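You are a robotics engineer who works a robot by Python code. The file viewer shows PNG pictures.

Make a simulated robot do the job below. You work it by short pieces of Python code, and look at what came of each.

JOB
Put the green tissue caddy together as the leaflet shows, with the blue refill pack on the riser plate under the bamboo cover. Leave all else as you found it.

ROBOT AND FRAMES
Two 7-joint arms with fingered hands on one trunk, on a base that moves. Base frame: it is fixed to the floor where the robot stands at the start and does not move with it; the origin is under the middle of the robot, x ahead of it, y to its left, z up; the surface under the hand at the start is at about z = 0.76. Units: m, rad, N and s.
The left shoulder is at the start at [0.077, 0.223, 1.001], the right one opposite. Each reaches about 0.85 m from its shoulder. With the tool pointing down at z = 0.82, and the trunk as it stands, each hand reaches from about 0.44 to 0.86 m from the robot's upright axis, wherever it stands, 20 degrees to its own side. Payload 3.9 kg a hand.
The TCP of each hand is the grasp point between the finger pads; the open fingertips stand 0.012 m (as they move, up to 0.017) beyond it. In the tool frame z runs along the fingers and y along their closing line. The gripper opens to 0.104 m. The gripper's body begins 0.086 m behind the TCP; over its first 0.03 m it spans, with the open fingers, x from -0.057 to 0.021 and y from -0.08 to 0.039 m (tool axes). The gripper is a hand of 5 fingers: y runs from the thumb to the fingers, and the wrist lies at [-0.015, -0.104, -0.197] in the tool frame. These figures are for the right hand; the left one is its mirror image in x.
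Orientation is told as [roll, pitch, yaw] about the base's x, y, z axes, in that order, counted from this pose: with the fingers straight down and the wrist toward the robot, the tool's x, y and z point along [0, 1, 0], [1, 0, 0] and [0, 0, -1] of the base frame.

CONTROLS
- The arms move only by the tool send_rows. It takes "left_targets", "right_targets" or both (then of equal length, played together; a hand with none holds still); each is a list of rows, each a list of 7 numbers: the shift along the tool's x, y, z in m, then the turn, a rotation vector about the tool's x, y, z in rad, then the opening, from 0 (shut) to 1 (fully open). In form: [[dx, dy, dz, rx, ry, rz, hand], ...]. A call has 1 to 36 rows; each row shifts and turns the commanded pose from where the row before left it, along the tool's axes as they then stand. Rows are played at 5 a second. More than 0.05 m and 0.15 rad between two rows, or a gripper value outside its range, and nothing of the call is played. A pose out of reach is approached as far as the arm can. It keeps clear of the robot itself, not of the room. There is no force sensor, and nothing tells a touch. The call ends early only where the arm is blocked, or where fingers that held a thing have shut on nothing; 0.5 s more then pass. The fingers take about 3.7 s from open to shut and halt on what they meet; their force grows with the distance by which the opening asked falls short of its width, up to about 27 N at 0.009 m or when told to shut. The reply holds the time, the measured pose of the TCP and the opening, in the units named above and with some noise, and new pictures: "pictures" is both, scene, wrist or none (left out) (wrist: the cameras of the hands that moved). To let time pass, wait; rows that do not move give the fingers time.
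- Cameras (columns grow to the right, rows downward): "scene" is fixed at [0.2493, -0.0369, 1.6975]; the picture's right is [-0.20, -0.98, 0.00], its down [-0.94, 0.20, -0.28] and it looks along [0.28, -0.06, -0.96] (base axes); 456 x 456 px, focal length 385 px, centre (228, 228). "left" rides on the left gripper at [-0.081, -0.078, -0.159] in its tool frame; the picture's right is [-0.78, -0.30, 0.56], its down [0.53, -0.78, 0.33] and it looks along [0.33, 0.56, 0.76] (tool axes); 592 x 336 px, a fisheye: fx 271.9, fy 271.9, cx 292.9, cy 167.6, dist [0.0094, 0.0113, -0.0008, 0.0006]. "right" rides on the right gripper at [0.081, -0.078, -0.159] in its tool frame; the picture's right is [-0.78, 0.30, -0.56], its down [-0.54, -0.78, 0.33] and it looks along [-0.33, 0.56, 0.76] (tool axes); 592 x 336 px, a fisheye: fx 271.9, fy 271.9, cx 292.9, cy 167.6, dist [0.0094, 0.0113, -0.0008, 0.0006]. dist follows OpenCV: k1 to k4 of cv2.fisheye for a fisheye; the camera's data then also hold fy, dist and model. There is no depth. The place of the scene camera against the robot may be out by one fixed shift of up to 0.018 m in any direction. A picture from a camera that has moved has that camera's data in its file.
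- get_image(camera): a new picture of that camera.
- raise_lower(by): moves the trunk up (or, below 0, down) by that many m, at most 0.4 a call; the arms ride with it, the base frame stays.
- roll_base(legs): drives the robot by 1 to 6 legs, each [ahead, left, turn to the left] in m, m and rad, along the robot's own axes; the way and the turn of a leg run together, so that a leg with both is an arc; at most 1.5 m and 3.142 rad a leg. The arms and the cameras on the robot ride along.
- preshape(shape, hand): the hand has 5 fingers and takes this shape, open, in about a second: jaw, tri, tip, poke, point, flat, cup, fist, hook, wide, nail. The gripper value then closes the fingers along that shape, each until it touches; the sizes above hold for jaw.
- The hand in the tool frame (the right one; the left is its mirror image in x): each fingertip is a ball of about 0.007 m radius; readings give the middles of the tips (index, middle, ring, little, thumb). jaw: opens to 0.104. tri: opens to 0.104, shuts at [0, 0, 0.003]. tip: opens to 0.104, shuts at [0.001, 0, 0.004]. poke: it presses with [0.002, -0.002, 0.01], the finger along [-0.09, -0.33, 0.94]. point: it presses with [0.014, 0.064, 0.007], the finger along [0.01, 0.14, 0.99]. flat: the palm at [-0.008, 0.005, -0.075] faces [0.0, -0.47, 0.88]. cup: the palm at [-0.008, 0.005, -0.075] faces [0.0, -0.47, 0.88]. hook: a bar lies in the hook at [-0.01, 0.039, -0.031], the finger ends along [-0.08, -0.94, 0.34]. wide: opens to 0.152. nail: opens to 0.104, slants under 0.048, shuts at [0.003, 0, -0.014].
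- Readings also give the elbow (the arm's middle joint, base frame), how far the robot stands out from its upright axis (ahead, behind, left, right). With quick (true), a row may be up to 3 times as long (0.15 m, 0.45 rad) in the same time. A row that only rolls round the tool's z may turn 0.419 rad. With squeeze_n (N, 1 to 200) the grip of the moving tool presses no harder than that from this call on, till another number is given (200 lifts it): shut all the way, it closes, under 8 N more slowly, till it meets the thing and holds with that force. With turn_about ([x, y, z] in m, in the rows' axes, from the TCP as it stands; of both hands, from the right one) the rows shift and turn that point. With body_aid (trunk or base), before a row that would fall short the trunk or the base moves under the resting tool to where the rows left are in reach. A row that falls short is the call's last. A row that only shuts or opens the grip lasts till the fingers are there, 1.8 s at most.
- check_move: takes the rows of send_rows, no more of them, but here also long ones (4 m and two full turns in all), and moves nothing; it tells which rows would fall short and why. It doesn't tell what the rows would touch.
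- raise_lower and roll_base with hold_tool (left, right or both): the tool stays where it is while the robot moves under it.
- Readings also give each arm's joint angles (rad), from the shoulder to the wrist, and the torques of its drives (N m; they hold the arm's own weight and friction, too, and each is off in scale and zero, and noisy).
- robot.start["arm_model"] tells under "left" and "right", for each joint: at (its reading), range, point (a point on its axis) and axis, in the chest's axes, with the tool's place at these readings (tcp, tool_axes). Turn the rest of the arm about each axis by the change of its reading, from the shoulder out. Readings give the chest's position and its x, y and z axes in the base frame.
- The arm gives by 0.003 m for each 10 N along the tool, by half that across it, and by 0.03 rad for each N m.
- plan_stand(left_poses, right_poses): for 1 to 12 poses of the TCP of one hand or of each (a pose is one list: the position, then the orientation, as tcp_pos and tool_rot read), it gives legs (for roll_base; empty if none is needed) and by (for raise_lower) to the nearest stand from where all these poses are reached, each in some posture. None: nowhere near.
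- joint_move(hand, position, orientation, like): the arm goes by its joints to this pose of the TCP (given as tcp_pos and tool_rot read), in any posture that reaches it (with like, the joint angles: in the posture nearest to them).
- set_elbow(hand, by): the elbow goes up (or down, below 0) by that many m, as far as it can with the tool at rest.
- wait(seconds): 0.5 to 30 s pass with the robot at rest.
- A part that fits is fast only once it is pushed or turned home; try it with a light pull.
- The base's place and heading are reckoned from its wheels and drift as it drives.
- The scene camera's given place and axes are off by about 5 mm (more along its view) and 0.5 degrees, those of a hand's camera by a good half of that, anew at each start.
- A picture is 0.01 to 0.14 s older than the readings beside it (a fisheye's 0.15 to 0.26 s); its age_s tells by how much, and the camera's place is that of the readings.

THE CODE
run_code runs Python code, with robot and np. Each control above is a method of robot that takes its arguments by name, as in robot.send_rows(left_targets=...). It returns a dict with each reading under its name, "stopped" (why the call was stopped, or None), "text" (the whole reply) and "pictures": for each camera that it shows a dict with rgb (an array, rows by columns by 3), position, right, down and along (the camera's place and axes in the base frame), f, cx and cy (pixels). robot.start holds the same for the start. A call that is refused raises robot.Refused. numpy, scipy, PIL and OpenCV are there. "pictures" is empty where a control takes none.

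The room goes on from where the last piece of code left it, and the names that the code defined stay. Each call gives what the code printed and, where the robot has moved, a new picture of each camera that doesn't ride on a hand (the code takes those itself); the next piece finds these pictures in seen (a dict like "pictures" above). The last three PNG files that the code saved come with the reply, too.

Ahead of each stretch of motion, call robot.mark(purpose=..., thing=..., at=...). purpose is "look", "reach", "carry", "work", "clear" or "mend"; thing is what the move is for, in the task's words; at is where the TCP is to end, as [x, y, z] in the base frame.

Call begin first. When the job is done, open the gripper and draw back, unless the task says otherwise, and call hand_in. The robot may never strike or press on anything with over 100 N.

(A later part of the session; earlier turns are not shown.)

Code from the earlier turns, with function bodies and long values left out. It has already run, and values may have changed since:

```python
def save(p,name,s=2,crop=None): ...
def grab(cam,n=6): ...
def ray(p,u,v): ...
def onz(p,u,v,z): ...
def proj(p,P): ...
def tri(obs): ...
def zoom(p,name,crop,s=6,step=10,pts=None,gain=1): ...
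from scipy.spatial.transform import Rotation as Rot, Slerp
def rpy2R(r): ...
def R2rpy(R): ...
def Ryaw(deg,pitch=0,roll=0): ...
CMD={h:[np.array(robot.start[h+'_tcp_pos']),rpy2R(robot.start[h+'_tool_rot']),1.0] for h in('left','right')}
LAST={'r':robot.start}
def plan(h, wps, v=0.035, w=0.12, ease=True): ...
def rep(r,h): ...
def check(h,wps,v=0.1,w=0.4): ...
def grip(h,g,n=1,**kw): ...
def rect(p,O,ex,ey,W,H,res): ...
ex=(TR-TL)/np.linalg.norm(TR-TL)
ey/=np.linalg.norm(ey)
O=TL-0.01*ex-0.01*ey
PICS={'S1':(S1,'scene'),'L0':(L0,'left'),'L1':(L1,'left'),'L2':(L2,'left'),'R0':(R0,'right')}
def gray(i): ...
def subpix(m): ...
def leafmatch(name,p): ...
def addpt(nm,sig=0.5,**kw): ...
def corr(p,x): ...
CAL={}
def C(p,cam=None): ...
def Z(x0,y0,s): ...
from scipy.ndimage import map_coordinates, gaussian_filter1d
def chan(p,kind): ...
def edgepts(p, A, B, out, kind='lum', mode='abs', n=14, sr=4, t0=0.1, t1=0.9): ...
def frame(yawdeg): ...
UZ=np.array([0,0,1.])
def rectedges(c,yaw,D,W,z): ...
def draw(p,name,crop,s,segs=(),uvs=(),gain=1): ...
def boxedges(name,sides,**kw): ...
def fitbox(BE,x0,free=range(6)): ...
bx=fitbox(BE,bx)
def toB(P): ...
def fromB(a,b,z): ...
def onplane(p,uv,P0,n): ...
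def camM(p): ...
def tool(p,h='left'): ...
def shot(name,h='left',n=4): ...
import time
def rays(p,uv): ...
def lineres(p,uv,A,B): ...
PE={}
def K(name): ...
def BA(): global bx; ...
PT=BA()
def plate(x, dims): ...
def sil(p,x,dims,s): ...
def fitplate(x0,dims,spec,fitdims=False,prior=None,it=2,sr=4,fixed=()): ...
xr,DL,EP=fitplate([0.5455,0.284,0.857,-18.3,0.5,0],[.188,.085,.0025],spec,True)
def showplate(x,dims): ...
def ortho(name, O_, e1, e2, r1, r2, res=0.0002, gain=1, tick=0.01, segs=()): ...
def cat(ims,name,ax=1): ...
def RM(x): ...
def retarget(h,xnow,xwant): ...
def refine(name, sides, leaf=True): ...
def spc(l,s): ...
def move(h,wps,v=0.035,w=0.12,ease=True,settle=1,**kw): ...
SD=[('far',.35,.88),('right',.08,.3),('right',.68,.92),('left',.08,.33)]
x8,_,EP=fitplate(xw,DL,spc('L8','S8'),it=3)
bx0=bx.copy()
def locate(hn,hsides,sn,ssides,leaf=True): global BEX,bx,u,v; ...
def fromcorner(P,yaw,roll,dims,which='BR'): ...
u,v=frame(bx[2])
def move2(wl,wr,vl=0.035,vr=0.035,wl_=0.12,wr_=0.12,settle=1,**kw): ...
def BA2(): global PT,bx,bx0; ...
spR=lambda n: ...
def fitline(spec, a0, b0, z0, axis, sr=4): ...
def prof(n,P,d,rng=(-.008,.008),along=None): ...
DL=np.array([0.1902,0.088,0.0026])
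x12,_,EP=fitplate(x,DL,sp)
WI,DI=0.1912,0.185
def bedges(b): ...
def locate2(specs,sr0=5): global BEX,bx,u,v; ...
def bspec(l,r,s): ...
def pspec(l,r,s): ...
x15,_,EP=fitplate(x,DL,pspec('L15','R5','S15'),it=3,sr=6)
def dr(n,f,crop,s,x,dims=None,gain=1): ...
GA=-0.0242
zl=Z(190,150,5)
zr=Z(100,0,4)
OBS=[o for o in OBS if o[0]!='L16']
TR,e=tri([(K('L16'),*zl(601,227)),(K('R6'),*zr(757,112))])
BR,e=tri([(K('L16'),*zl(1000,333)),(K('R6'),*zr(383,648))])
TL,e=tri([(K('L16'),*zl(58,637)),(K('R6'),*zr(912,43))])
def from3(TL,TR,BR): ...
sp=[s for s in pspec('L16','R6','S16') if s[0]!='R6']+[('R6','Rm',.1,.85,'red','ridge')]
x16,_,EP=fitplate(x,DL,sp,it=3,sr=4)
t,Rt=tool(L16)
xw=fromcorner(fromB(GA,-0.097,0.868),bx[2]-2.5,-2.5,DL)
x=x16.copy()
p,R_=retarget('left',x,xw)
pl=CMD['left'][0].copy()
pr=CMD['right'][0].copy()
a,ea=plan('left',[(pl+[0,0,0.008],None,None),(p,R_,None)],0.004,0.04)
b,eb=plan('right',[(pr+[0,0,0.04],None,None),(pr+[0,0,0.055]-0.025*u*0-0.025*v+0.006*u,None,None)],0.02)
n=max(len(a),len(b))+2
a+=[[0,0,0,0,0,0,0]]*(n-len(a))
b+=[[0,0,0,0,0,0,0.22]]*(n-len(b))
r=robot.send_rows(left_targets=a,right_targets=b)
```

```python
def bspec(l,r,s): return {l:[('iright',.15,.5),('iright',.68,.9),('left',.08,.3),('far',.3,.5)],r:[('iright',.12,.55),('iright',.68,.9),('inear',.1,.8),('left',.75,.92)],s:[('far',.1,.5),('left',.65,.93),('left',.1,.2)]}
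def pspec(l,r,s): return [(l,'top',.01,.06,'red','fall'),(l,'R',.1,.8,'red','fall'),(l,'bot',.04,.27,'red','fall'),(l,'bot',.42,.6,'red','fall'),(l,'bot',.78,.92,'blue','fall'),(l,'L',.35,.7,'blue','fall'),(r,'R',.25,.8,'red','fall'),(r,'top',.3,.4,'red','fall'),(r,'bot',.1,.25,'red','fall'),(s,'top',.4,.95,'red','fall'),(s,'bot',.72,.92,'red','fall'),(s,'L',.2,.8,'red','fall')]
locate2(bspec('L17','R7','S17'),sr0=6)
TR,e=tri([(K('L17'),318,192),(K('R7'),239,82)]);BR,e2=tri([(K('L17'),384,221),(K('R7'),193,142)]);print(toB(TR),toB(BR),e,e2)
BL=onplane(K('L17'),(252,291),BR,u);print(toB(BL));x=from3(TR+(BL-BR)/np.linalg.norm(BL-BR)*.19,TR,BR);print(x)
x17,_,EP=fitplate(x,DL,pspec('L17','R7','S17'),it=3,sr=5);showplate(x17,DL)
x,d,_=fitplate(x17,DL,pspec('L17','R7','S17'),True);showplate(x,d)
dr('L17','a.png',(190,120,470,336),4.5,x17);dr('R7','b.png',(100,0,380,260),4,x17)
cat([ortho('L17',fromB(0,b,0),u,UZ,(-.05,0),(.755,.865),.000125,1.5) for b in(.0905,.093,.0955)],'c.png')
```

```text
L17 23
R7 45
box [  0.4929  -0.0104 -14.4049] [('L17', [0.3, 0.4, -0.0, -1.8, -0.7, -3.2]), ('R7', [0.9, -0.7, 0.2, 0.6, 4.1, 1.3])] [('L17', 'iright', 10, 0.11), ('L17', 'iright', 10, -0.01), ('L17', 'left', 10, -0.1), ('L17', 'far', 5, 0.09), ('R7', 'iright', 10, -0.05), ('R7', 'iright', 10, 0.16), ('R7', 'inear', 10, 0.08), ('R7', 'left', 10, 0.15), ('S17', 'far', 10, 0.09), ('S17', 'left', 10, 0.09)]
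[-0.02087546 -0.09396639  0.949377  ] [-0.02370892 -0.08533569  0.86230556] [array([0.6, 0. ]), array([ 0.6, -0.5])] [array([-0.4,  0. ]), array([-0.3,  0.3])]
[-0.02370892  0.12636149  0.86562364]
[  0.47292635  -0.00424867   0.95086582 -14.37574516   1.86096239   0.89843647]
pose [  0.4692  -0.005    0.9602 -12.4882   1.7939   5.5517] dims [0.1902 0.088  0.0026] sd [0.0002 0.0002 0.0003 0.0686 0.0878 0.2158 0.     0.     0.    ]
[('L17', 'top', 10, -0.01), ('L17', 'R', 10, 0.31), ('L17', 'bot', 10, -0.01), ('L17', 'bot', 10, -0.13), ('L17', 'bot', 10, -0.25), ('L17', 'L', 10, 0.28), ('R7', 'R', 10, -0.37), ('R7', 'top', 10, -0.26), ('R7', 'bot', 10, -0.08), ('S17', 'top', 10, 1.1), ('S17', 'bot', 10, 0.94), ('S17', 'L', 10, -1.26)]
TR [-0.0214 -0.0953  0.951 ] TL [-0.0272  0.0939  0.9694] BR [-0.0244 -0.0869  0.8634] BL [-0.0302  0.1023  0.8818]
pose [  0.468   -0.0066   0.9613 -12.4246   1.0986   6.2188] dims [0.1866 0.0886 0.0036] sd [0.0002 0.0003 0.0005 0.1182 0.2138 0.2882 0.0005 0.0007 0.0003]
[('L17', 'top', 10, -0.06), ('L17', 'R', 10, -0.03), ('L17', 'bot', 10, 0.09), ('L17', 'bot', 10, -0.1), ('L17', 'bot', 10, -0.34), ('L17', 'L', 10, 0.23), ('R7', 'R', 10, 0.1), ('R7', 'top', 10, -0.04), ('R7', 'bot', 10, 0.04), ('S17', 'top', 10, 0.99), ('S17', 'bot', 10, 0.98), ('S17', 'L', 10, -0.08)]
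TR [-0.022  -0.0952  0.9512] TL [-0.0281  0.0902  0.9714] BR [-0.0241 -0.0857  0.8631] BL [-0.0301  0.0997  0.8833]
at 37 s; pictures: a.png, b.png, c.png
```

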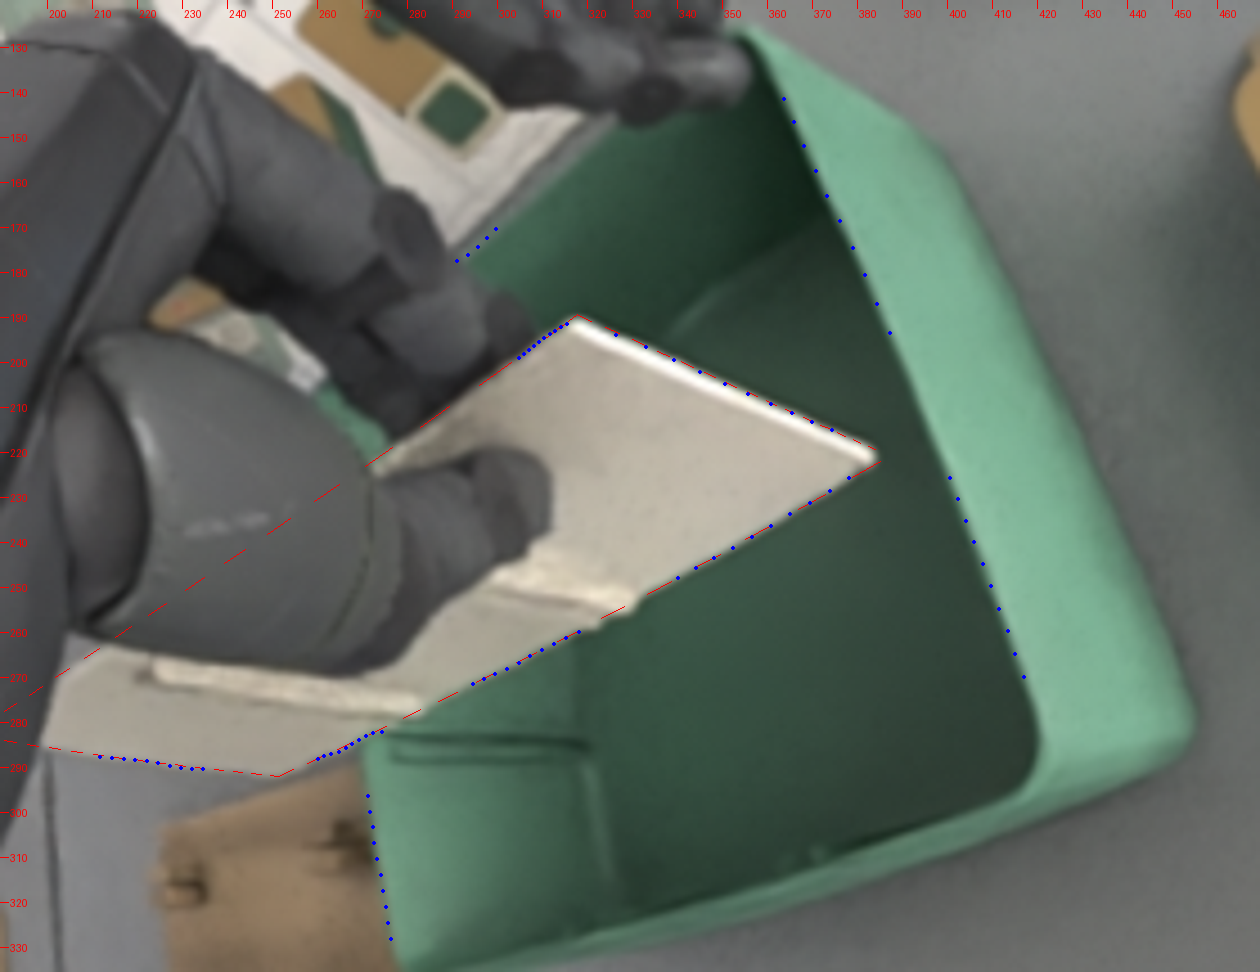

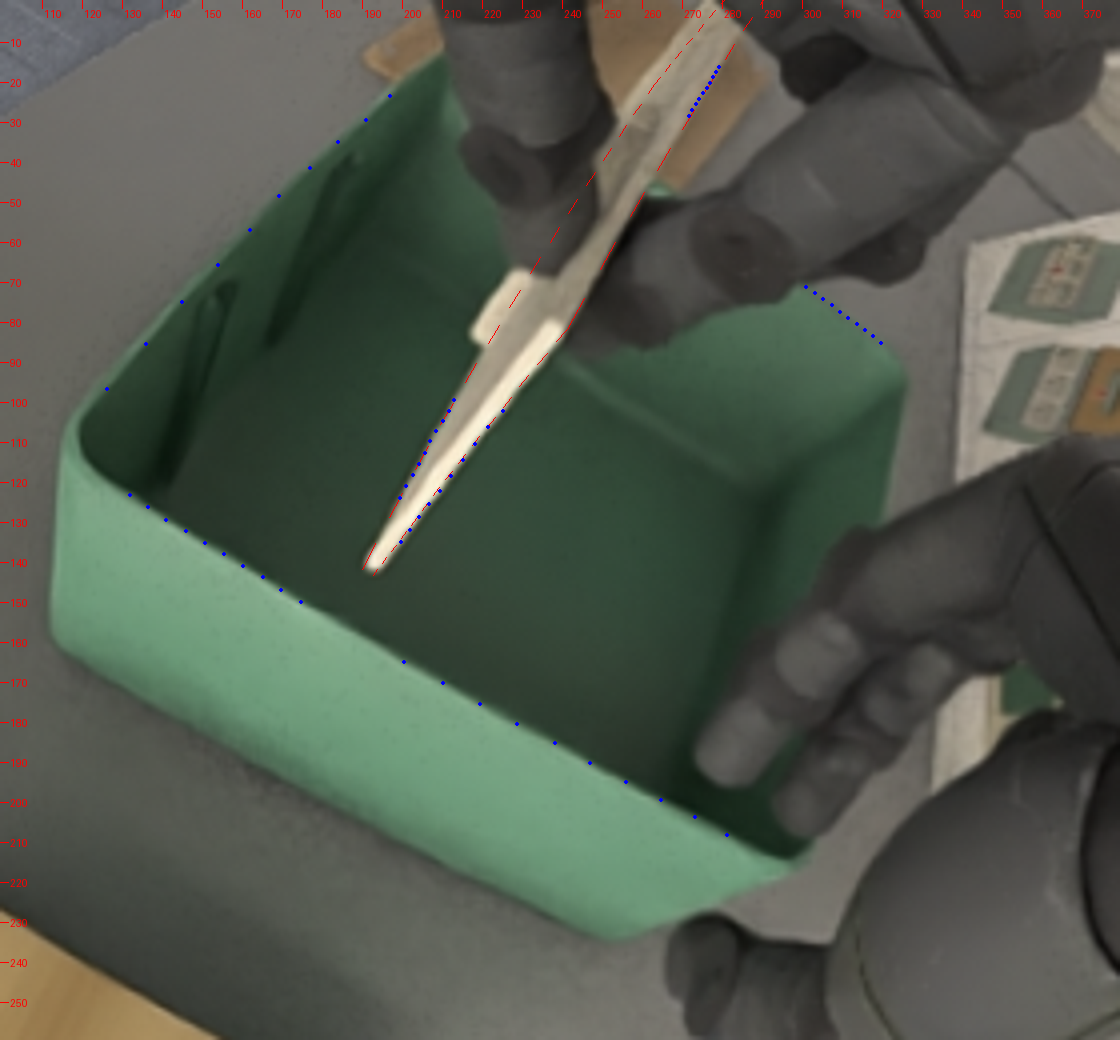

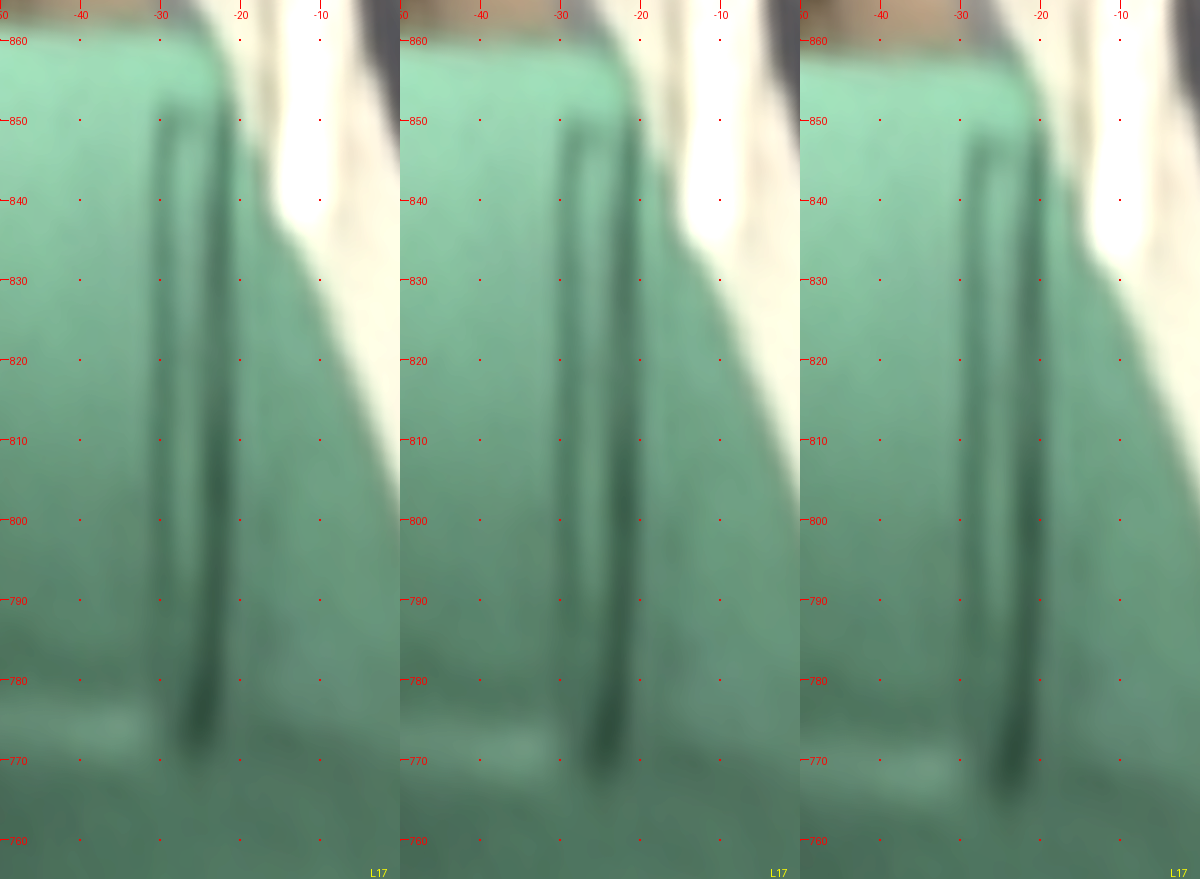

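```python
from scipy.sparse import lil_matrix
from collections import Counter
BOXE={};PLE={}
def addbox(ep,b3,specs):
    b=bx.copy();b[:3]=b3;E=bedges(b)
    BOXE[ep]=[np.array(b3,float),[(n,s,edgepts(K(n),*E[s],kind='lum' if s[0]=='i' else 'green',mode='rise' if s[0]=='i' else 'fall',t0=a,t1=c,sr=2.5,n=8)) for n,sd in specs.items() for s,a,c in sd]]
def addpl(ep,x,spec):
    x,_,EP=fitplate(x,DL,spec,it=3);PLE[ep]=[x,EP]
import io,contextlib
quiet=lambda:contextlib.redirect_stdout(io.StringIO())
addbox(0,bx0[:3],{'S1':[('far',.12,.88),('left',.12,.88),('right',.12,.88)],'L0':[('far',.12,.88),('left',.3,.75),('right',.12,.88),('iright',.12,.88),('near',.1,.75),('inear',.1,.75)],'L1':[('far',.12,.88),('right',.12,.7),('iright',.12,.7),('inear',.15,.9)],'L8':SD+[('iright',.7,.9),('iright',.08,.3),('inear',.1,.85)]})
addbox(12,[0.5008,-0.0087,-18.18],{'L12':[('far',.35,.7),('iright',.1,.3),('iright',.68,.92),('left',.08,.33),('inear',.1,.85)],'S12':[('far',.1,.7),('right',.3,.5),('right',.7,.9),('left',.82,.93)],'R2':[('iright',.25,.55),('iright',.68,.9),('inear',.1,.85),('left',.7,.92),('left',.08,.25)],'R1':[('iright',.1,.55),('iright',.68,.9)]})
addbox(17,bx[:3],bspec('L17','R7','S17'))
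with quiet():
    addpl('r',xr,[('L3','top',.05,.55,'blue','fall'),('L3','R',.1,.9,'blue','fall'),('L2','top',.05,.72,'blue','fall'),('L2','R',.3,.9,'blue','fall'),('L1','top',.03,.2,'blue','fall'),('L1','R',.1,.8,'blue','fall'),('L1','L',.08,.4,'red','fall'),('S0','top',.05,.95,'blue','fall'),('S0','R',.1,.8,'blue','fall'),('S0','L',.15,.8,'red','fall')])
    addpl(8,x8,spc('L8','S8'))
    addpl(12,x12,spc('L12','S12')+[('R2','R',.15,.8,'red','fall'),('R2','top',.02,.25,'red','fall'),('R2','topm',.8,.95,'red','ridge'),('R1','R',.45,.8,'red','fall'),('R1','bot',.1,.25,'red','fall')])
    addpl(15,x15,[s for s in pspec('L15','R5','S15') if s[0]!='S15' and s[:2]!=('R5','top')]+[('S15','top',.65,.95,'red','fall'),('S15','bot',.72,.92,'red','fall'),('S15','L',.2,.6,'red','fall')])
    addpl(17,x17,pspec('L17','R7','S17'))
addpt('tl12',sig=.6,R2=Z(105,10,6)(1180,38),L12=(213.5,266))
UNSET={'L1','L2','L3','L5','L6'};BIAS=np.zeros(5)
def GBA(skip=('L6','L7','L9','L10','L11','L16','R6'),nfev=12):
    global PT,DL,WI,DI
    obs=[o for o in OBS if o[0] not in skip];cnt=Counter(o[1] for o in obs);names=[n for n in cnt if cnt[n]>=2];obs=[o for o in obs if cnt[o[1]]>=2]
    V={};X0=[];SC=[]
    def var(k,x0,sc): V[k]=np.arange(len(X0),len(X0)+len(x0));X0.extend(x0);SC.extend(np.broadcast_to(sc,len(x0)))
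    sig={'scene':np.array([.011]*3+[.007]*3),'left':np.array([.002]*3+[.004]*3),'right':np.array([.002]*3+[.004]*3)}
    for c in sig: var(c,CAL[c],sig[c])
    pn=sorted({o[0] for o in obs}|{e[0] for D_ in(BOXE,PLE) for x,E in D_.values() for e in E})
    for n in pn:
        if PICS[n][1]!='scene': var(('pe',n),PE.get(n,np.zeros(6)),np.array([.0006]*3+[.0015]*3)*(3 if n in UNSET else 1))
    for n in names: var(('pt',n),tri([(K(o[0]),*o[2]) for o in obs if o[1]==n])[0],.001)
    var('bd',[bx[3],bx[4],bx[5],DI,WI],.001);var('dl',DL,.001);var('bias',BIAS,.4);var('pl',[0,0,0],[.005,.02,.02])
    for k in BOXE: var(('b',k),BOXE[k][0],[.001,.001,.3])
    for k in PLE: var(('p',k),PLE[k][0],[.001]*3+[.3]*3)
    X0=np.array(X0,float);SC=np.array(SC,float);B=[]
    ck=lambda n:[PICS[n][1]]+([('pe',n)] if('pe',n) in V else [])
    cam=lambda g,n:corr(PICS[n][0],sum(g(k) for k in ck(n)))
    for k in V:
        if k in sig or k[0]=='pe' or k=='bias': B.append(([k],lambda g,k=k:g(k)/SC[V[k]]))
    ez=np.cross(ex,ey)
    for n in names:
        if n[0]=='f': B.append(([('pt',n),'pl'],lambda g,n=n:np.array([((g(('pt',n))-O)@ez-g('pl')@[1,(g(('pt',n))-O)@ex,(g(('pt',n))-O)@ey])/.0003])))
    B.append((['bd'],lambda g:np.array([(g('bd')@[1,-1,0,-1,1])/.0003])))
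    for n in pn:
        oo=[o for o in obs if o[0]==n]
        for i in range(0,len(oo),8):
            o8=oo[i:i+8];B.append((ck(n)+[('pt',o[1]) for o in o8],lambda g,n=n,o8=o8:((proj(cam(g,n),np.array([g(('pt',o[1])) for o in o8]))-[o[2] for o in o8])/np.array([o[3] for o in o8])[:,None]).ravel()))
    def outres(q,uv,A,B_,o):
        nn=np.cross(A-q['position'],B_-q['position']);return lineres(q,uv,A,B_)*np.sign(nn@o)
    def bres(g,k,n,s,uv):
        b=g(('b',k));d=g('bd');i=s[0]=='i';E=rectedges(b[:2],b[2],*(d[3:5] if i else d[:2]),d[2])
        return (outres(cam(g,n),uv,*E[s[i:]])-g('bias')[2 if i else int(n[0]=='S')])/.6
    def pres(g,k,n,s,uv):
        q=cam(g,n);return (outres(q,uv,*sil(q,g(('p',k)),g('dl'),s))-(s[-1]!='m')*g('bias')[3+(n[0]=='S')])/.6
    tags={}
    for k in BOXE:
        for n,s,uv in BOXE[k][1]:
            if len(uv): tags[len(B)]=(n,s);B.append((ck(n)+[('b',k),'bd','bias'],lambda g,a=(k,n,s,uv):bres(g,*a)))
    for k in PLE:
        for n,s,uv in PLE[k][1]:
            if len(uv): tags[len(B)]=(n,s);B.append((ck(n)+[('p',k),'dl','bias'],lambda g,a=(k,n,s,uv):pres(g,*a)))
    x=X0.copy();g=lambda k:x[V[k]]
    for it in range(6):
        H=np.eye(len(x))*1e-4;gr=np.zeros(len(x));cost=0;N=0
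        for ks,f in B:
            r=f(g);idx=np.concatenate([V[k] for k in ks]);J=np.zeros((len(r),len(idx)))
            for j,i in enumerate(idx): x[i]+=SC[i]*1e-3;J[:,j]=(f(g)-r)/1e-3;x[i]-=SC[i]*1e-3
            w=1/np.sqrt(1+(r/1.5)**2);H[np.ix_(idx,idx)]+=J.T@(J*w[:,None]);gr[idx]+=J.T@(r*w);cost+=r@r;N+=len(r)
        x-=np.linalg.solve(H,gr)*SC
    sd=np.sqrt(np.diag(np.linalg.inv(H)))*SC;print('rms',np.sqrt(cost/N))
    for c in sig: CAL[c]=g(c);print(c,(g(c)*1000).round(1),(sd[V[c]]*1000).round(1))
    for n in pn:
        if('pe',n) in V: PE[n]=g(('pe',n));print(n,(PE[n]*1000).round(1),end='; ')
        else: PE[n]=np.zeros(6)
    print();PT={n:g(('pt',n)) for n in names}
    for k in('bd','dl','bias'): print(k,g(k).round(4),sd[V[k]].round(4))
    bx[3:6]=g('bd')[:3];DI,WI=g('bd')[3:];DL=g('dl');BIAS[:]=g('bias')
    for k in BOXE: BOXE[k][0]=g(('b',k));print('box',k,g(('b',k)).round(4))
    for k in PLE: PLE[k][0]=g(('p',k));print('pl',k,g(('p',k)).round(4))
    print([(t,round(float(np.median(B[i][1](g))*.6),2)) for i,t in tags.items() if abs(np.median(B[i][1](g))*.6)>.3])
t0=time.time();GBA();print(time.time()-t0)
for kb,kp in((0,8),(12,12),(17,17)): bx[:3]=BOXE[kb][0];showplate(PLE[kp][0],DL)
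u,v=frame(bx[2]);x17=PLE[17][0];EP=PLE[17][1];dr('S17','a.png',(135,175,275,275),9,x17)
```

```text
rms 0.6570966731146021
scene [-3.3 11.2  0.3  4.5 -2.1 -4.5] [2.  2.  2.6 2.1 2.2 2. ]
left [ 0.7 -3.  -0.1  2.2 -5.8 -3.1] [1.1 1.  1.2 1.9 1.8 1.7]
right [ 1.   2.3  5.  -5.2  4.   4.2] [1.2 0.9 1.2 1.9 1.9 1.8]
L0 [-0.   0.2 -0.2 -0.1  0.7  1.1]; L1 [ 0.9 -1.4 -0.2 -0.5  0.4 -0.4]; L12 [-0.4  0.2 -0.4 -1.  -0.4 -1. ]; L15 [ 0.1  0.  -0.6  0.4 -0.9 -0.3]; L17 [-0.2 -0.2  1.2 -0.7 -0.8 -1.3]; L2 [ 0.6  0.1  0.5  0.3  0.4 -4.3]; L3 [-0.1  0.5 -0.2  3.4  2.5  1.2]; L5 [-0.6  0.8  0.7  2.8 -2.7 11. ]; L8 [ 0.6 -0.5  0.2  1.1  0.7  0.6]; R0 [ 0.2 -0.  -0.1  0.1  0.2 -0. ]; R1 [-0.2  0.3 -0.3 -1.7 -0.5 -0.3]; R2 [-0.5  0.1  0.1 -0.4  0.   0.6]; R5 [-0.2 -0.2  0.1  0.4 -0.4  0.3]; R7 [ 1.1 -0.   0.4  0.8  1.2 -0.1]; 
bd [0.1888 0.1949 0.8561 0.1832 0.1895] [0.0009 0.0009 0.0014 0.0009 0.0009]
dl [0.1872 0.0872 0.0031] [0.0008 0.0006 0.0004]
bias [-0.0217  0.2738  0.0258 -0.0954  0.0535] [0.2716 0.1731 0.2991 0.2155 0.1011]
box 0 [  0.5054  -0.0085 -17.5204]
box 12 [  0.5009  -0.012  -18.244 ]
box 17 [  0.4939  -0.0139 -14.4504]
pl r [  0.5446   0.2787   0.8566 -18.0268  -0.2008  -0.0778]
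pl 8 [  0.4841  -0.0003   0.9415 -17.7217  -0.2196  -0.2755]
pl 12 [  0.484    0.0025   0.9256 -17.5289   0.9898  -6.205 ]
pl 15 [  0.4827   0.002    0.932  -17.5177   2.2076  -6.8999]
pl 17 [  0.4695  -0.0097   0.9605 -12.5706   1.3407   5.6465]
[(('S1', 'right'), 0.49), (('L17', 'far'), 0.39), (('S17', 'far'), -0.34), (('S8', 'R'), -0.44), (('S12', 'L'), 0.45), (('S15', 'L'), 0.32), (('S17', 'top'), 0.42), (('S17', 'bot'), -0.47)]
4.750491142272949
TR [-0.0231 -0.0922  0.9419] TL [-0.0225  0.095   0.941 ] BR [-0.0228 -0.0926  0.8547] BL [-0.0221  0.0946  0.8538]
TR [-0.0192 -0.0844  0.9357] TL [-0.0219  0.1016  0.9155] BR [-0.0206 -0.0939  0.849 ] BL [-0.0233  0.0922  0.8288]
TR [-0.0219 -0.0951  0.9513] TL [-0.0275  0.0911  0.9697] BR [-0.0242 -0.0866  0.8645] BL [-0.0299  0.0996  0.8829]
at 37 s; pictures: a.png
```

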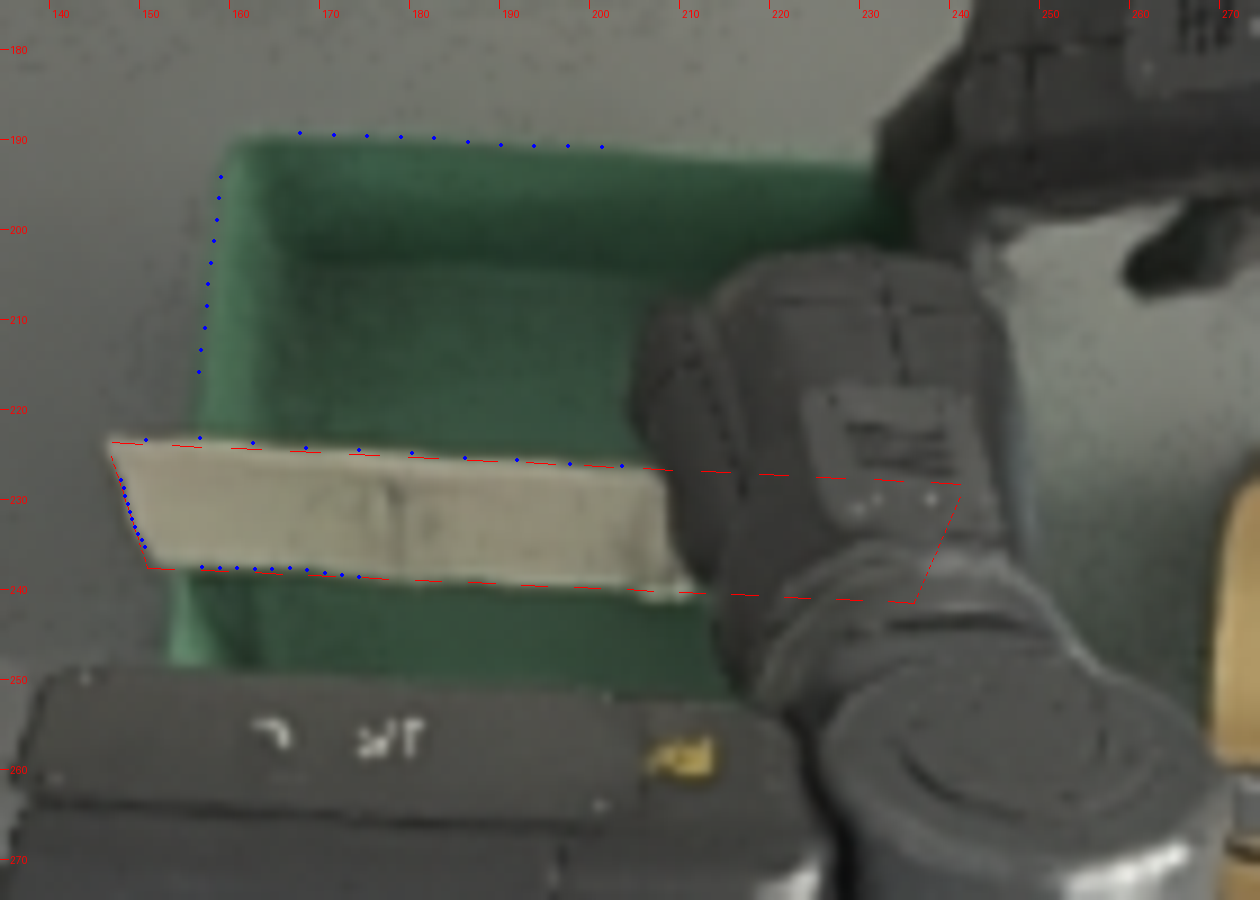

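```python
def groove(n,ep,b,z0=.80,z1=.835):
    keep=bx.copy();bx[:3]=BOXE[ep][0] if ep is not None else bx[:3];p=K(n);I=chan(p,'lum');s=np.arange(-.033,-.016,.0001);o=0
    for z in np.linspace(z0,z1,15):
        q=proj(p,np.array([fromB(a,b,z) for a in s]));o=o+map_coordinates(I,[q[:,1],q[:,0]],order=3)
    bx[:]=keep;from scipy.signal import find_peaks
    print(n,b,'dark',s[find_peaks(-o,prominence=20)[0]].round(4),'light',s[find_peaks(o,prominence=20)[0]].round(4))
for n,ep,sg in(('L0',0,1),('L8',0,1),('L12',12,1),('L17',17,1),('L1',0,-1)):
    for b in(.0922,.0897): groove(n,ep,sg*b,.785,.815)
GA=-0.0238
xw=fromcorner(fromB(GA,-0.0932,0.8545),bx[2],1.2,DL);showplate(xw,DL)
p,R_=retarget('left',x17,xw);print(p-CMD['left'][0],np.degrees(R2rpy(R_)))
robot.mark(purpose='carry',thing='long divider',at=(p-[0,0,0.06]).round(4).tolist())
move('left',[(p,R_,None)],v=0.003,w=0.025,settle=2)
def meas(i,j,x0,sp=None,bs=None,sr=4):
    global EP
    l,r,s='L%d'%i,'R%d'%j,'S%d'%i
    shot(l);shot(r,'right');shot(s,'scene');locate2((bs or bspec)(l,r,s),sr0=4)
    x,_,EP=fitplate(x0,DL,(sp or pspec)(l,r,s),it=3,sr=sr);showplate(x,DL)
    dr(l,'a.png',(190,120,470,336),4.5,x);dr(r,'b.png',(100,0,380,260),4,x);return x
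x18=meas(18,8,xw)
```

```text
L0 0.0922 dark [-0.0294 -0.0223] light [-0.0262]
L0 0.0897 dark [-0.0303 -0.0232] light [-0.0271]
L8 0.0922 dark [-0.0291 -0.0221] light [-0.0258 -0.0185]
L8 0.0897 dark [-0.0303 -0.0234] light [-0.0271 -0.0198]
L12 0.0922 dark [-0.0292 -0.0225] light [-0.0263]
L12 0.0897 dark [-0.0305 -0.0238] light [-0.0275]
L17 0.0922 dark [-0.0283 -0.0215] light [-0.0254]
L17 0.0897 dark [-0.029  -0.0223] light [-0.0262]
L1 -0.0922 dark [-0.0295 -0.0217] light [-0.0255 -0.0179]
L1 -0.0897 dark [-0.0306 -0.023 ] light [-0.0268 -0.0192]
TR [-0.0238 -0.095   0.9417] TL [-0.0238  0.0921  0.9456] BR [-0.0238 -0.0932  0.8545] BL [-0.0238  0.0939  0.8584]
[-0.00074322 -0.0010826  -0.01213197] [ 10.35632863  -7.63794177 -13.18388387]
left t 39.4 pos [0.4557, -0.0674, 0.9252] rot [ 10.7  -7.6 -13.2] w 0.0001 err mm [-1.6  1.   1.5] stopped None
   q [2.182, 0.11, -1.529, 1.951, 1.166, -1.702, 1.527] tau [13.08, 2.73, 5.33, -2.25, -0.91, -0.05, -0.11] elbow [0.383, 0.2383, 1.1194]
L18 tcp [ 0.4558 -0.0668  0.9258] rpy [ 10.69  -7.53 -13.16] err mm [-1.5  1.6  2.1] deg [0.35 0.03 0.07]
R8 tcp [ 0.5152 -0.1436  0.896 ] rpy [ 0.01 -3.94 72.  ] err mm [-2.2 -0.4 -0. ] deg [-0.05  0.03  0.18]
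L18 23
R8 44
box [  0.4937  -0.0136 -14.473 ] [('L18', [-0.1, 0.2, -0.1, 0.4, -1.7, -0.4]), ('R8', [0.7, -0.4, 0.3, 0.2, 1.5, 0.3])] [('L18', 'iright', 10, 0.19), ('L18', 'iright', 10, -0.06), ('L18', 'left', 9, -0.08), ('R8', 'iright', 10, -0.04), ('R8', 'iright', 10, 0.08), ('R8', 'inear', 10, -0.0), ('R8', 'left', 5, 0.12), ('S18', 'far', 10, -0.07), ('S18', 'left', 10, -0.15), ('S18', 'left', 3, -0.19)]
pose [  0.47    -0.0102   0.9439 -15.7053  -0.1098   1.5603] dims [0.1872 0.0872 0.0031] sd [0.0001 0.0002 0.0003 0.0587 0.095  0.2072 0.     0.     0.    ]
[('L18', 'top', 10, -0.04), ('L18', 'R', 10, 0.01), ('L18', 'bot', 10, -0.0), ('L18', 'bot', 10, 0.1), ('L18', 'bot', 10, -0.0), ('L18', 'L', 10, -0.11), ('R8', 'R', 10, 0.01), ('R8', 'top', 10, 0.01), ('S18', 'top', 10, 0.0), ('S18', 'bot', 10, -0.15), ('S18', 'L', 10, 0.1)]
TR [-0.0259 -0.0962  0.9414] TL [-0.0219  0.0909  0.9465] BR [-0.0257 -0.0938  0.8542] BL [-0.0217  0.0933  0.8593]
at 39 s; pictures: scene, a.png, b.png
```

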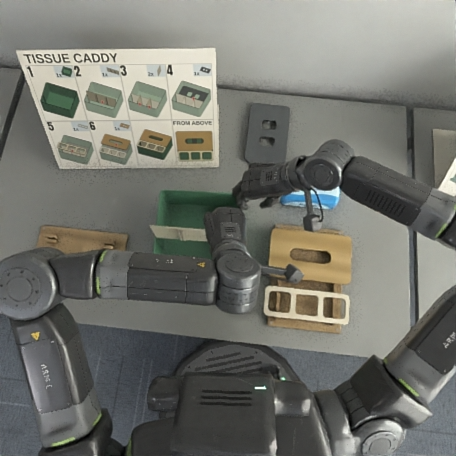

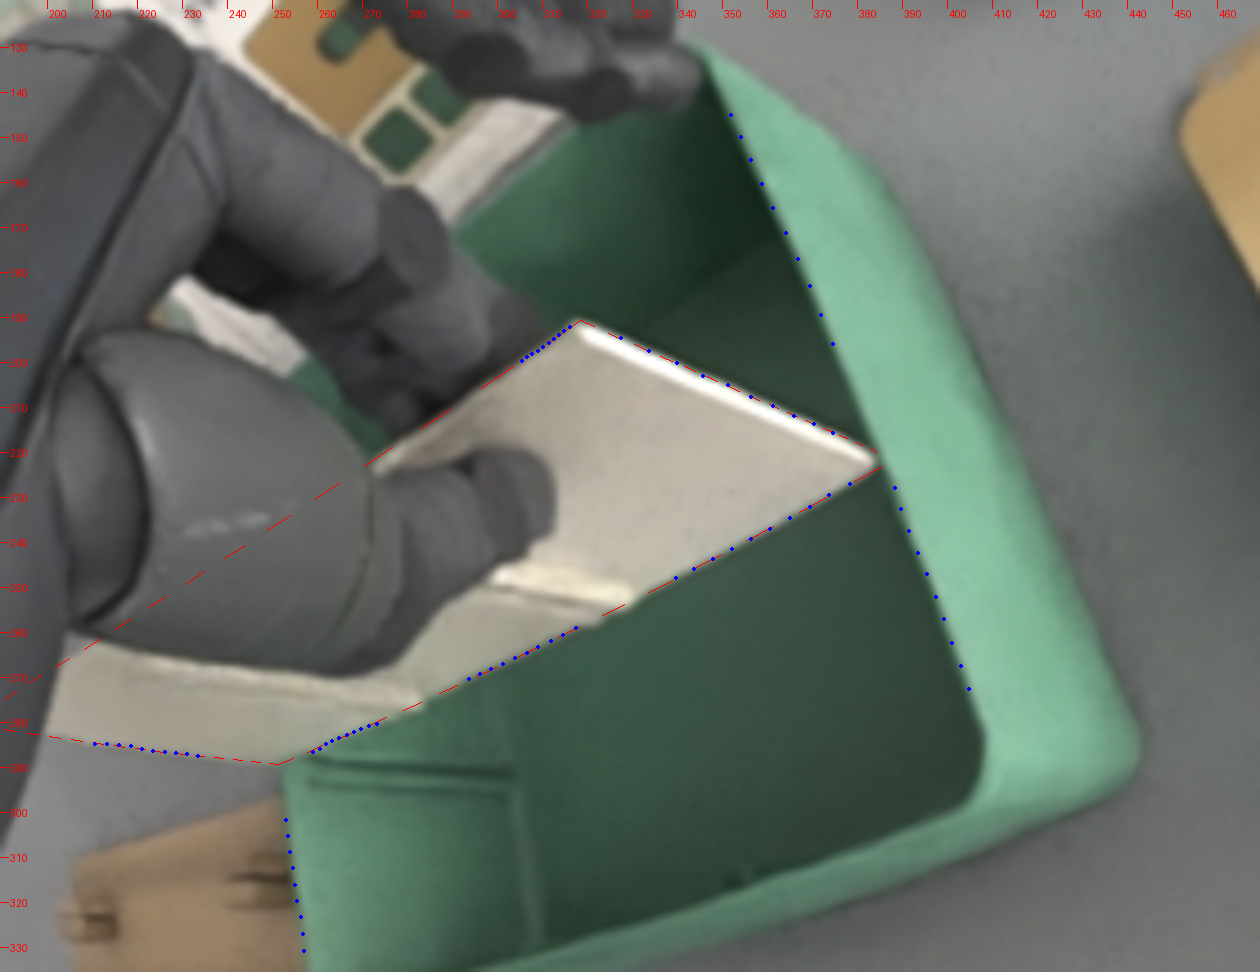

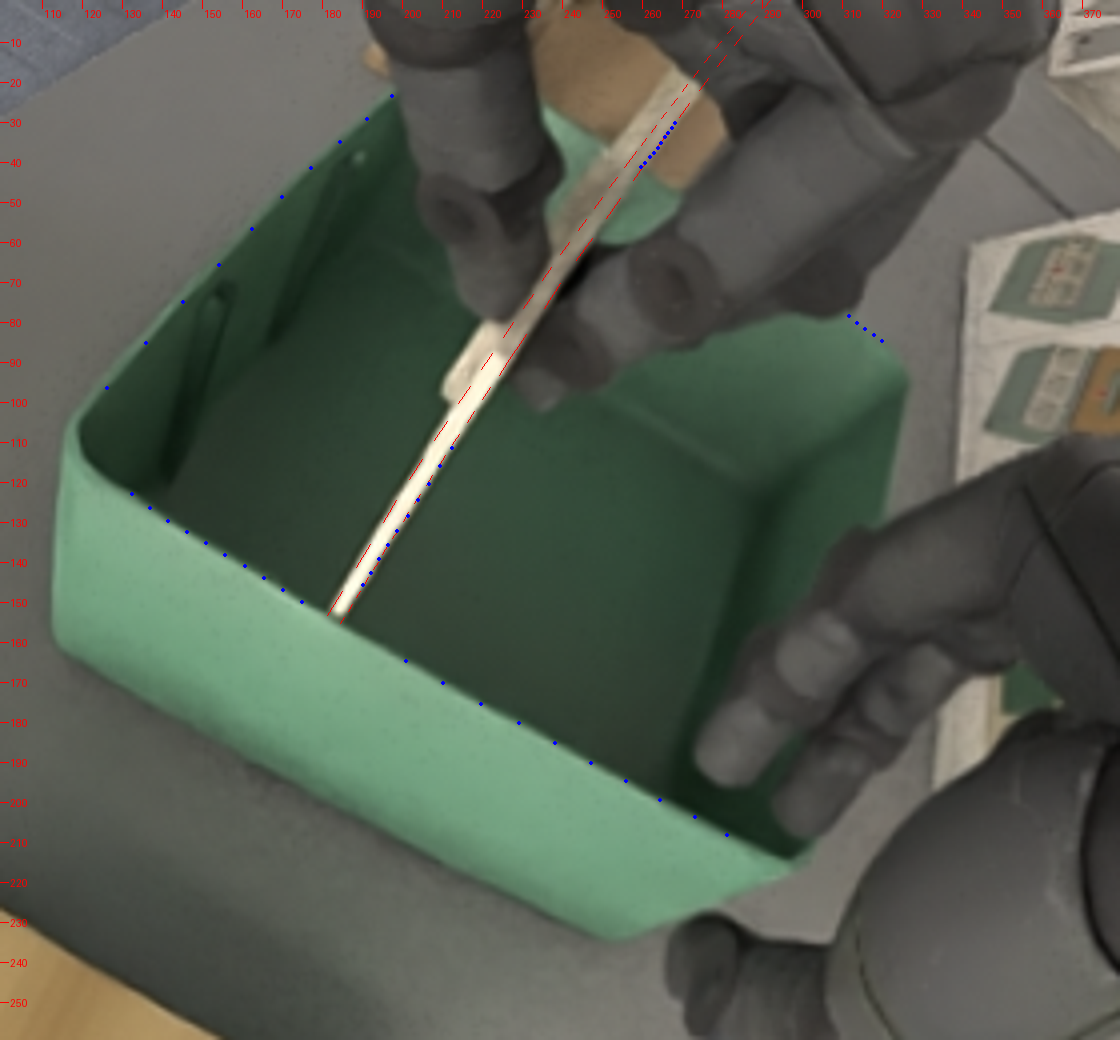

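```python
GA=-0.0234
xw=fromcorner(fromB(GA,-0.0943,0.8522),bx[2],0.2,DL);showplate(xw,DL)
p,R_=retarget('left',x18,xw);print(p-CMD['left'][0],np.degrees(R2rpy(R_)))
move('left',[(p,R_,None)],v=0.0015,w=0.012,settle=2)
x19=meas(19,9,xw)
```

```text
TR [-0.0234 -0.0946  0.9394] TL [-0.0234  0.0926  0.9401] BR [-0.0234 -0.0943  0.8522] BL [-0.0234  0.0929  0.8529]
[ 0.00198392  0.0007629  -0.00275106] [  8.99054378  -7.46633348 -11.77341197]
left t 40.7 pos [0.4584, -0.0664, 0.9222] rot [  9.3  -7.3 -11.9] w 0.0001 err mm [-0.9  1.2  1.3] stopped None
   q [2.169, 0.119, -1.527, 1.948, 1.161, -1.696, 1.545] tau [13.41, 2.89, 5.43, -2.03, -1.01, 0.02, -0.08] elbow [0.3834, 0.2408, 1.1147]
L19 tcp [ 0.457  -0.0678  0.9236] rpy [  9.36  -7.27 -11.92] err mm [-2.3 -0.2  2.6] deg [ 0.4   0.11 -0.1 ]
R9 tcp [ 0.5152 -0.1436  0.896 ] rpy [ 0.01 -3.94 72.  ] err mm [-2.2 -0.4 -0. ] deg [-0.06  0.02  0.18]
L19 26
R9 45
box [  0.4936  -0.0143 -14.4121] [('L19', [-1.4, 0.7, 0.7, 0.5, -1.2, -1.9]), ('R9', [0.5, -0.0, 0.1, 0.4, 1.8, -0.5])] [('L19', 'iright', 10, -0.0), ('L19', 'iright', 10, -0.1), ('L19', 'left', 9, -0.18), ('R9', 'iright', 10, -0.04), ('R9', 'iright', 10, 0.05), ('R9', 'inear', 10, 0.0), ('R9', 'left', 4, 0.22), ('S19', 'far', 10, -0.08), ('S19', 'left', 10, -0.4), ('S19', 'left', 2, -0.21)]
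pose [  0.4724  -0.009    0.9396 -15.1258   0.7076   0.4902] dims [0.1872 0.0872 0.0031] sd [0.0001 0.0002 0.0003 0.0597 0.0854 0.1998 0.     0.     0.    ]
[('L19', 'top', 10, 0.01), ('L19', 'R', 10, -0.04), ('L19', 'bot', 10, -0.15), ('L19', 'bot', 10, 0.09), ('L19', 'bot', 10, -0.01), ('L19', 'L', 10, 0.2), ('R9', 'R', 10, 0.15), ('R9', 'top', 10, 0.1), ('R9', 'bot', 10, 0.29), ('S19', 'top', 10, 0.05), ('S19', 'bot', 10, 0.14), ('S19', 'L', 10, -0.05)]
TR [-0.023  -0.0938  0.9388] TL [-0.0206  0.0934  0.9404] BR [-0.0241 -0.093   0.8516] BL [-0.0217  0.0942  0.8532]
at 41 s; pictures: scene, a.png, b.png
```

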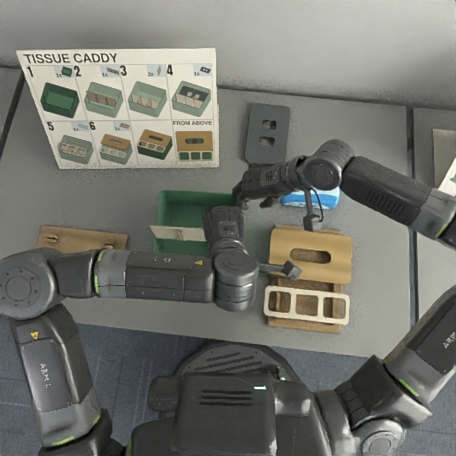

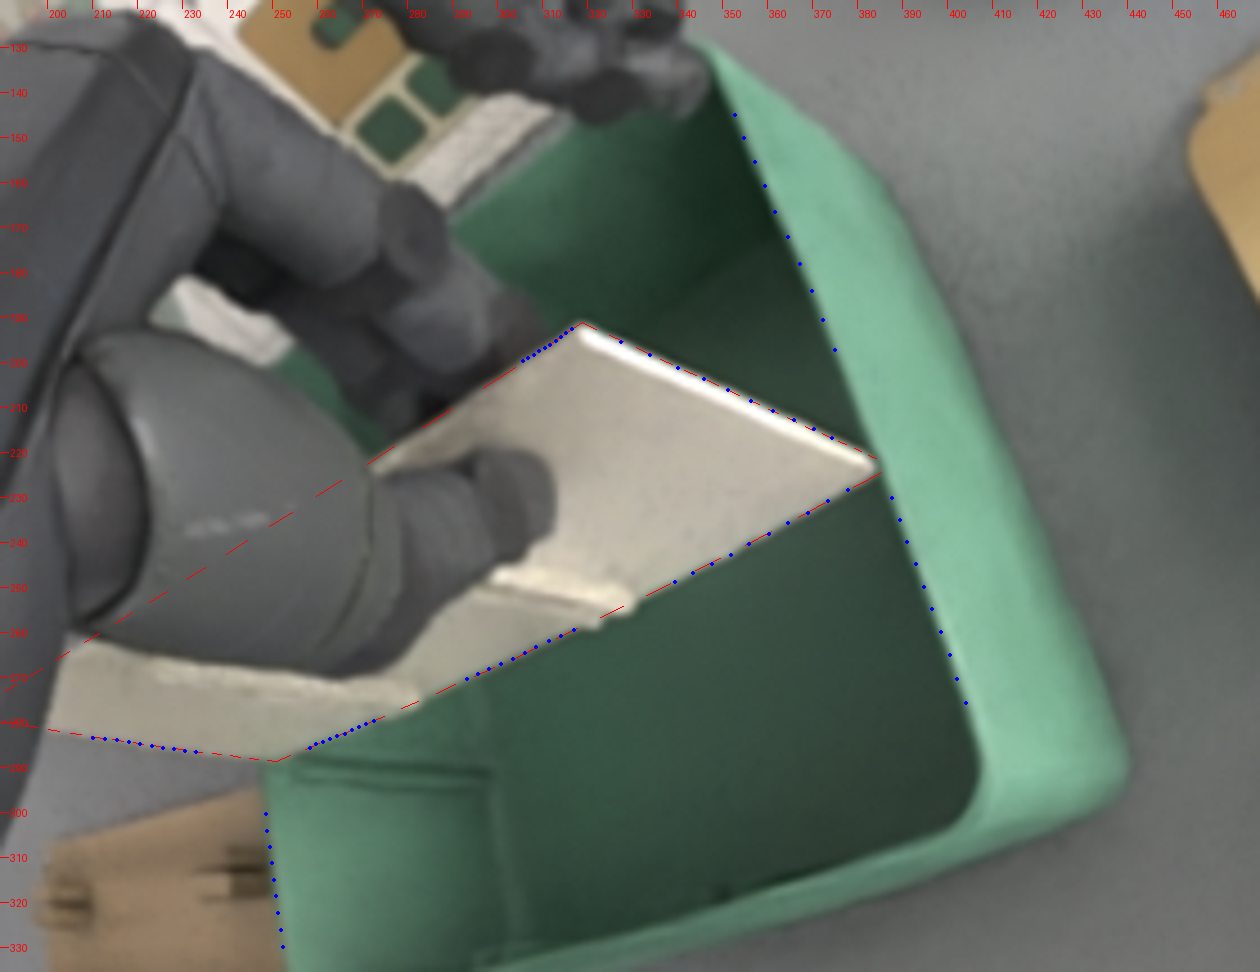

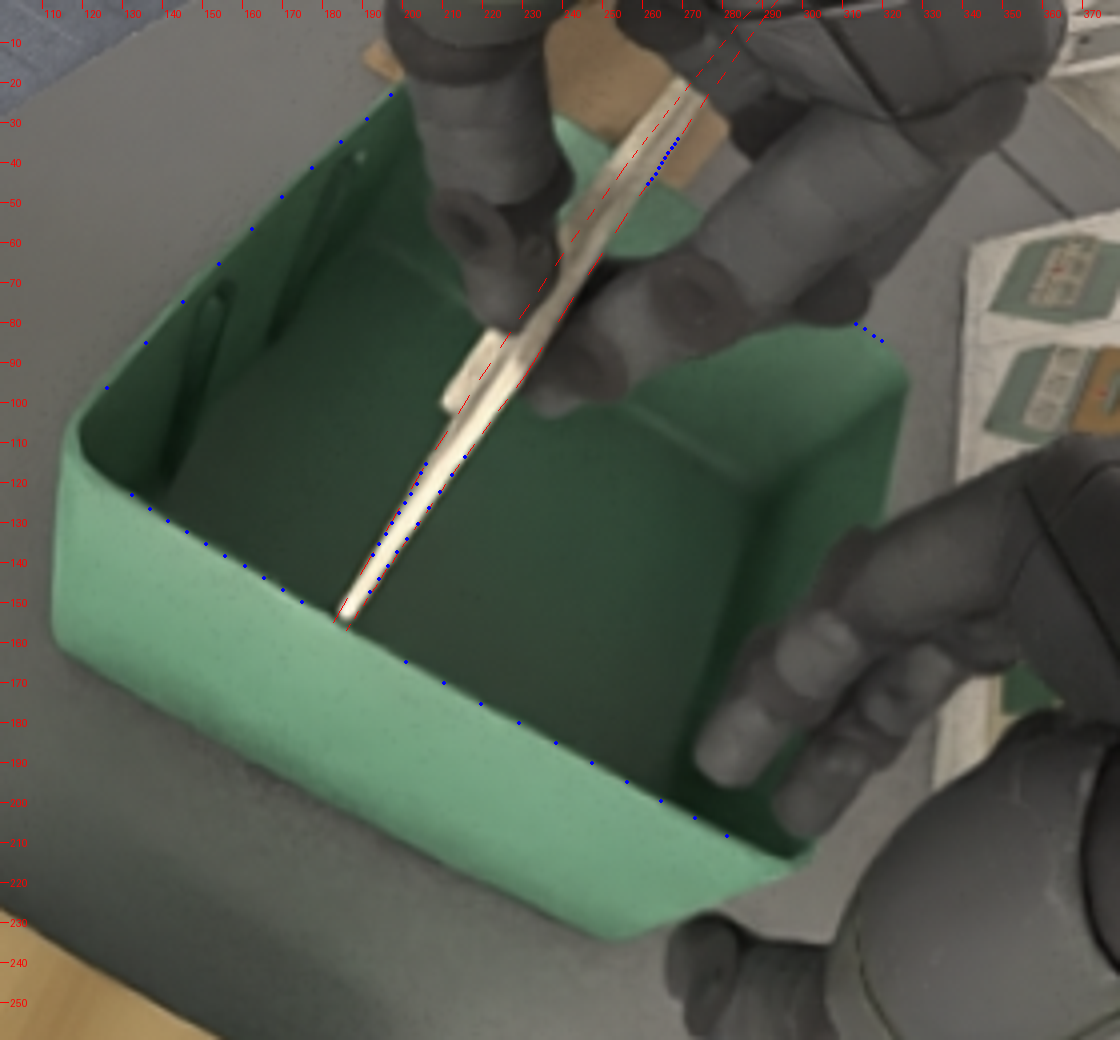

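```python
xw=fromcorner(fromB(GA,-0.0938,0.8520),bx[2]+0.15,0.5,DL);xw[4]=0.3;xw[:3]+=0.00046*u;showplate(xw,DL)
p,R_=retarget('left',x19,xw);print(p-CMD['left'][0],np.degrees(R2rpy(R_)))
move('left',[(p,R_,None)],v=0.0015,w=0.012,settle=2)
x20=meas(20,10,xw);zoom(L20,'c.png',(230,265,310,315),12)
```

```text
TR [-0.0229 -0.0946  0.9392] TL [-0.0234  0.0926  0.9409] BR [-0.0234 -0.0938  0.852 ] BL [-0.0239  0.0934  0.8536]
[-0.00051426 -0.00064265  0.0004251 ] [  8.97639885  -7.87384774 -10.90790691]
left t 41.9 pos [0.4571, -0.0676, 0.9232] rot [  9.1  -8.  -11.2] w 0.0001 err mm [-1.7  0.6  1.8] stopped None
   q [2.171, 0.112, -1.529, 1.951, 1.155, -1.707, 1.566] tau [13.55, 2.5, 5.53, -2.22, -0.99, 0.03, -0.07] elbow [0.3823, 0.2388, 1.1166]
L20 tcp [ 0.4577 -0.0678  0.9239] rpy [  9.08  -8.06 -11.13] err mm [-1.1  0.5  2.5] deg [ 0.06 -0.2  -0.21]
R10 tcp [ 0.5155 -0.1434  0.8966] rpy [ 0.02 -3.94 72.  ] err mm [-1.9 -0.2  0.6] deg [-0.05  0.04  0.18]
L20 24
R10 46
box [  0.4935  -0.0144 -14.3224] [('L20', [-0.4, 0.6, 0.2, -1.1, -1.3, 1.5]), ('R10', [0.5, 0.1, 0.3, -0.0, 0.9, -0.3])] [('L20', 'iright', 10, 0.09), ('L20', 'iright', 10, -0.1), ('L20', 'left', 10, -0.08), ('R10', 'iright', 10, -0.11), ('R10', 'iright', 10, 0.19), ('R10', 'inear', 10, 0.01), ('R10', 'left', 5, 0.1), ('S20', 'far', 10, -0.1), ('S20', 'left', 10, -0.2), ('S20', 'left', 3, -0.1)]
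pose [  0.4708  -0.0094   0.9405 -14.3396  -0.3649   0.6512] dims [0.1872 0.0872 0.0031] sd [0.0001 0.0002 0.0003 0.0599 0.0863 0.2053 0.     0.     0.    ]
[('L20', 'top', 10, 0.09), ('L20', 'R', 10, -0.05), ('L20', 'bot', 10, -0.16), ('L20', 'bot', 10, 0.05), ('L20', 'bot', 10, 0.0), ('L20', 'L', 10, 0.09), ('R10', 'R', 10, 0.25), ('R10', 'top', 10, 0.05), ('R10', 'bot', 10, 0.39), ('S20', 'top', 10, -0.05), ('S20', 'bot', 10, 0.15), ('S20', 'L', 10, 0.04)]
TR [-0.0233 -0.0943  0.9394] TL [-0.0232  0.0928  0.9416] BR [-0.0227 -0.0933  0.8522] BL [-0.0227  0.0938  0.8543]
at 42 s; pictures: scene, a.png, b.png, c.png
```

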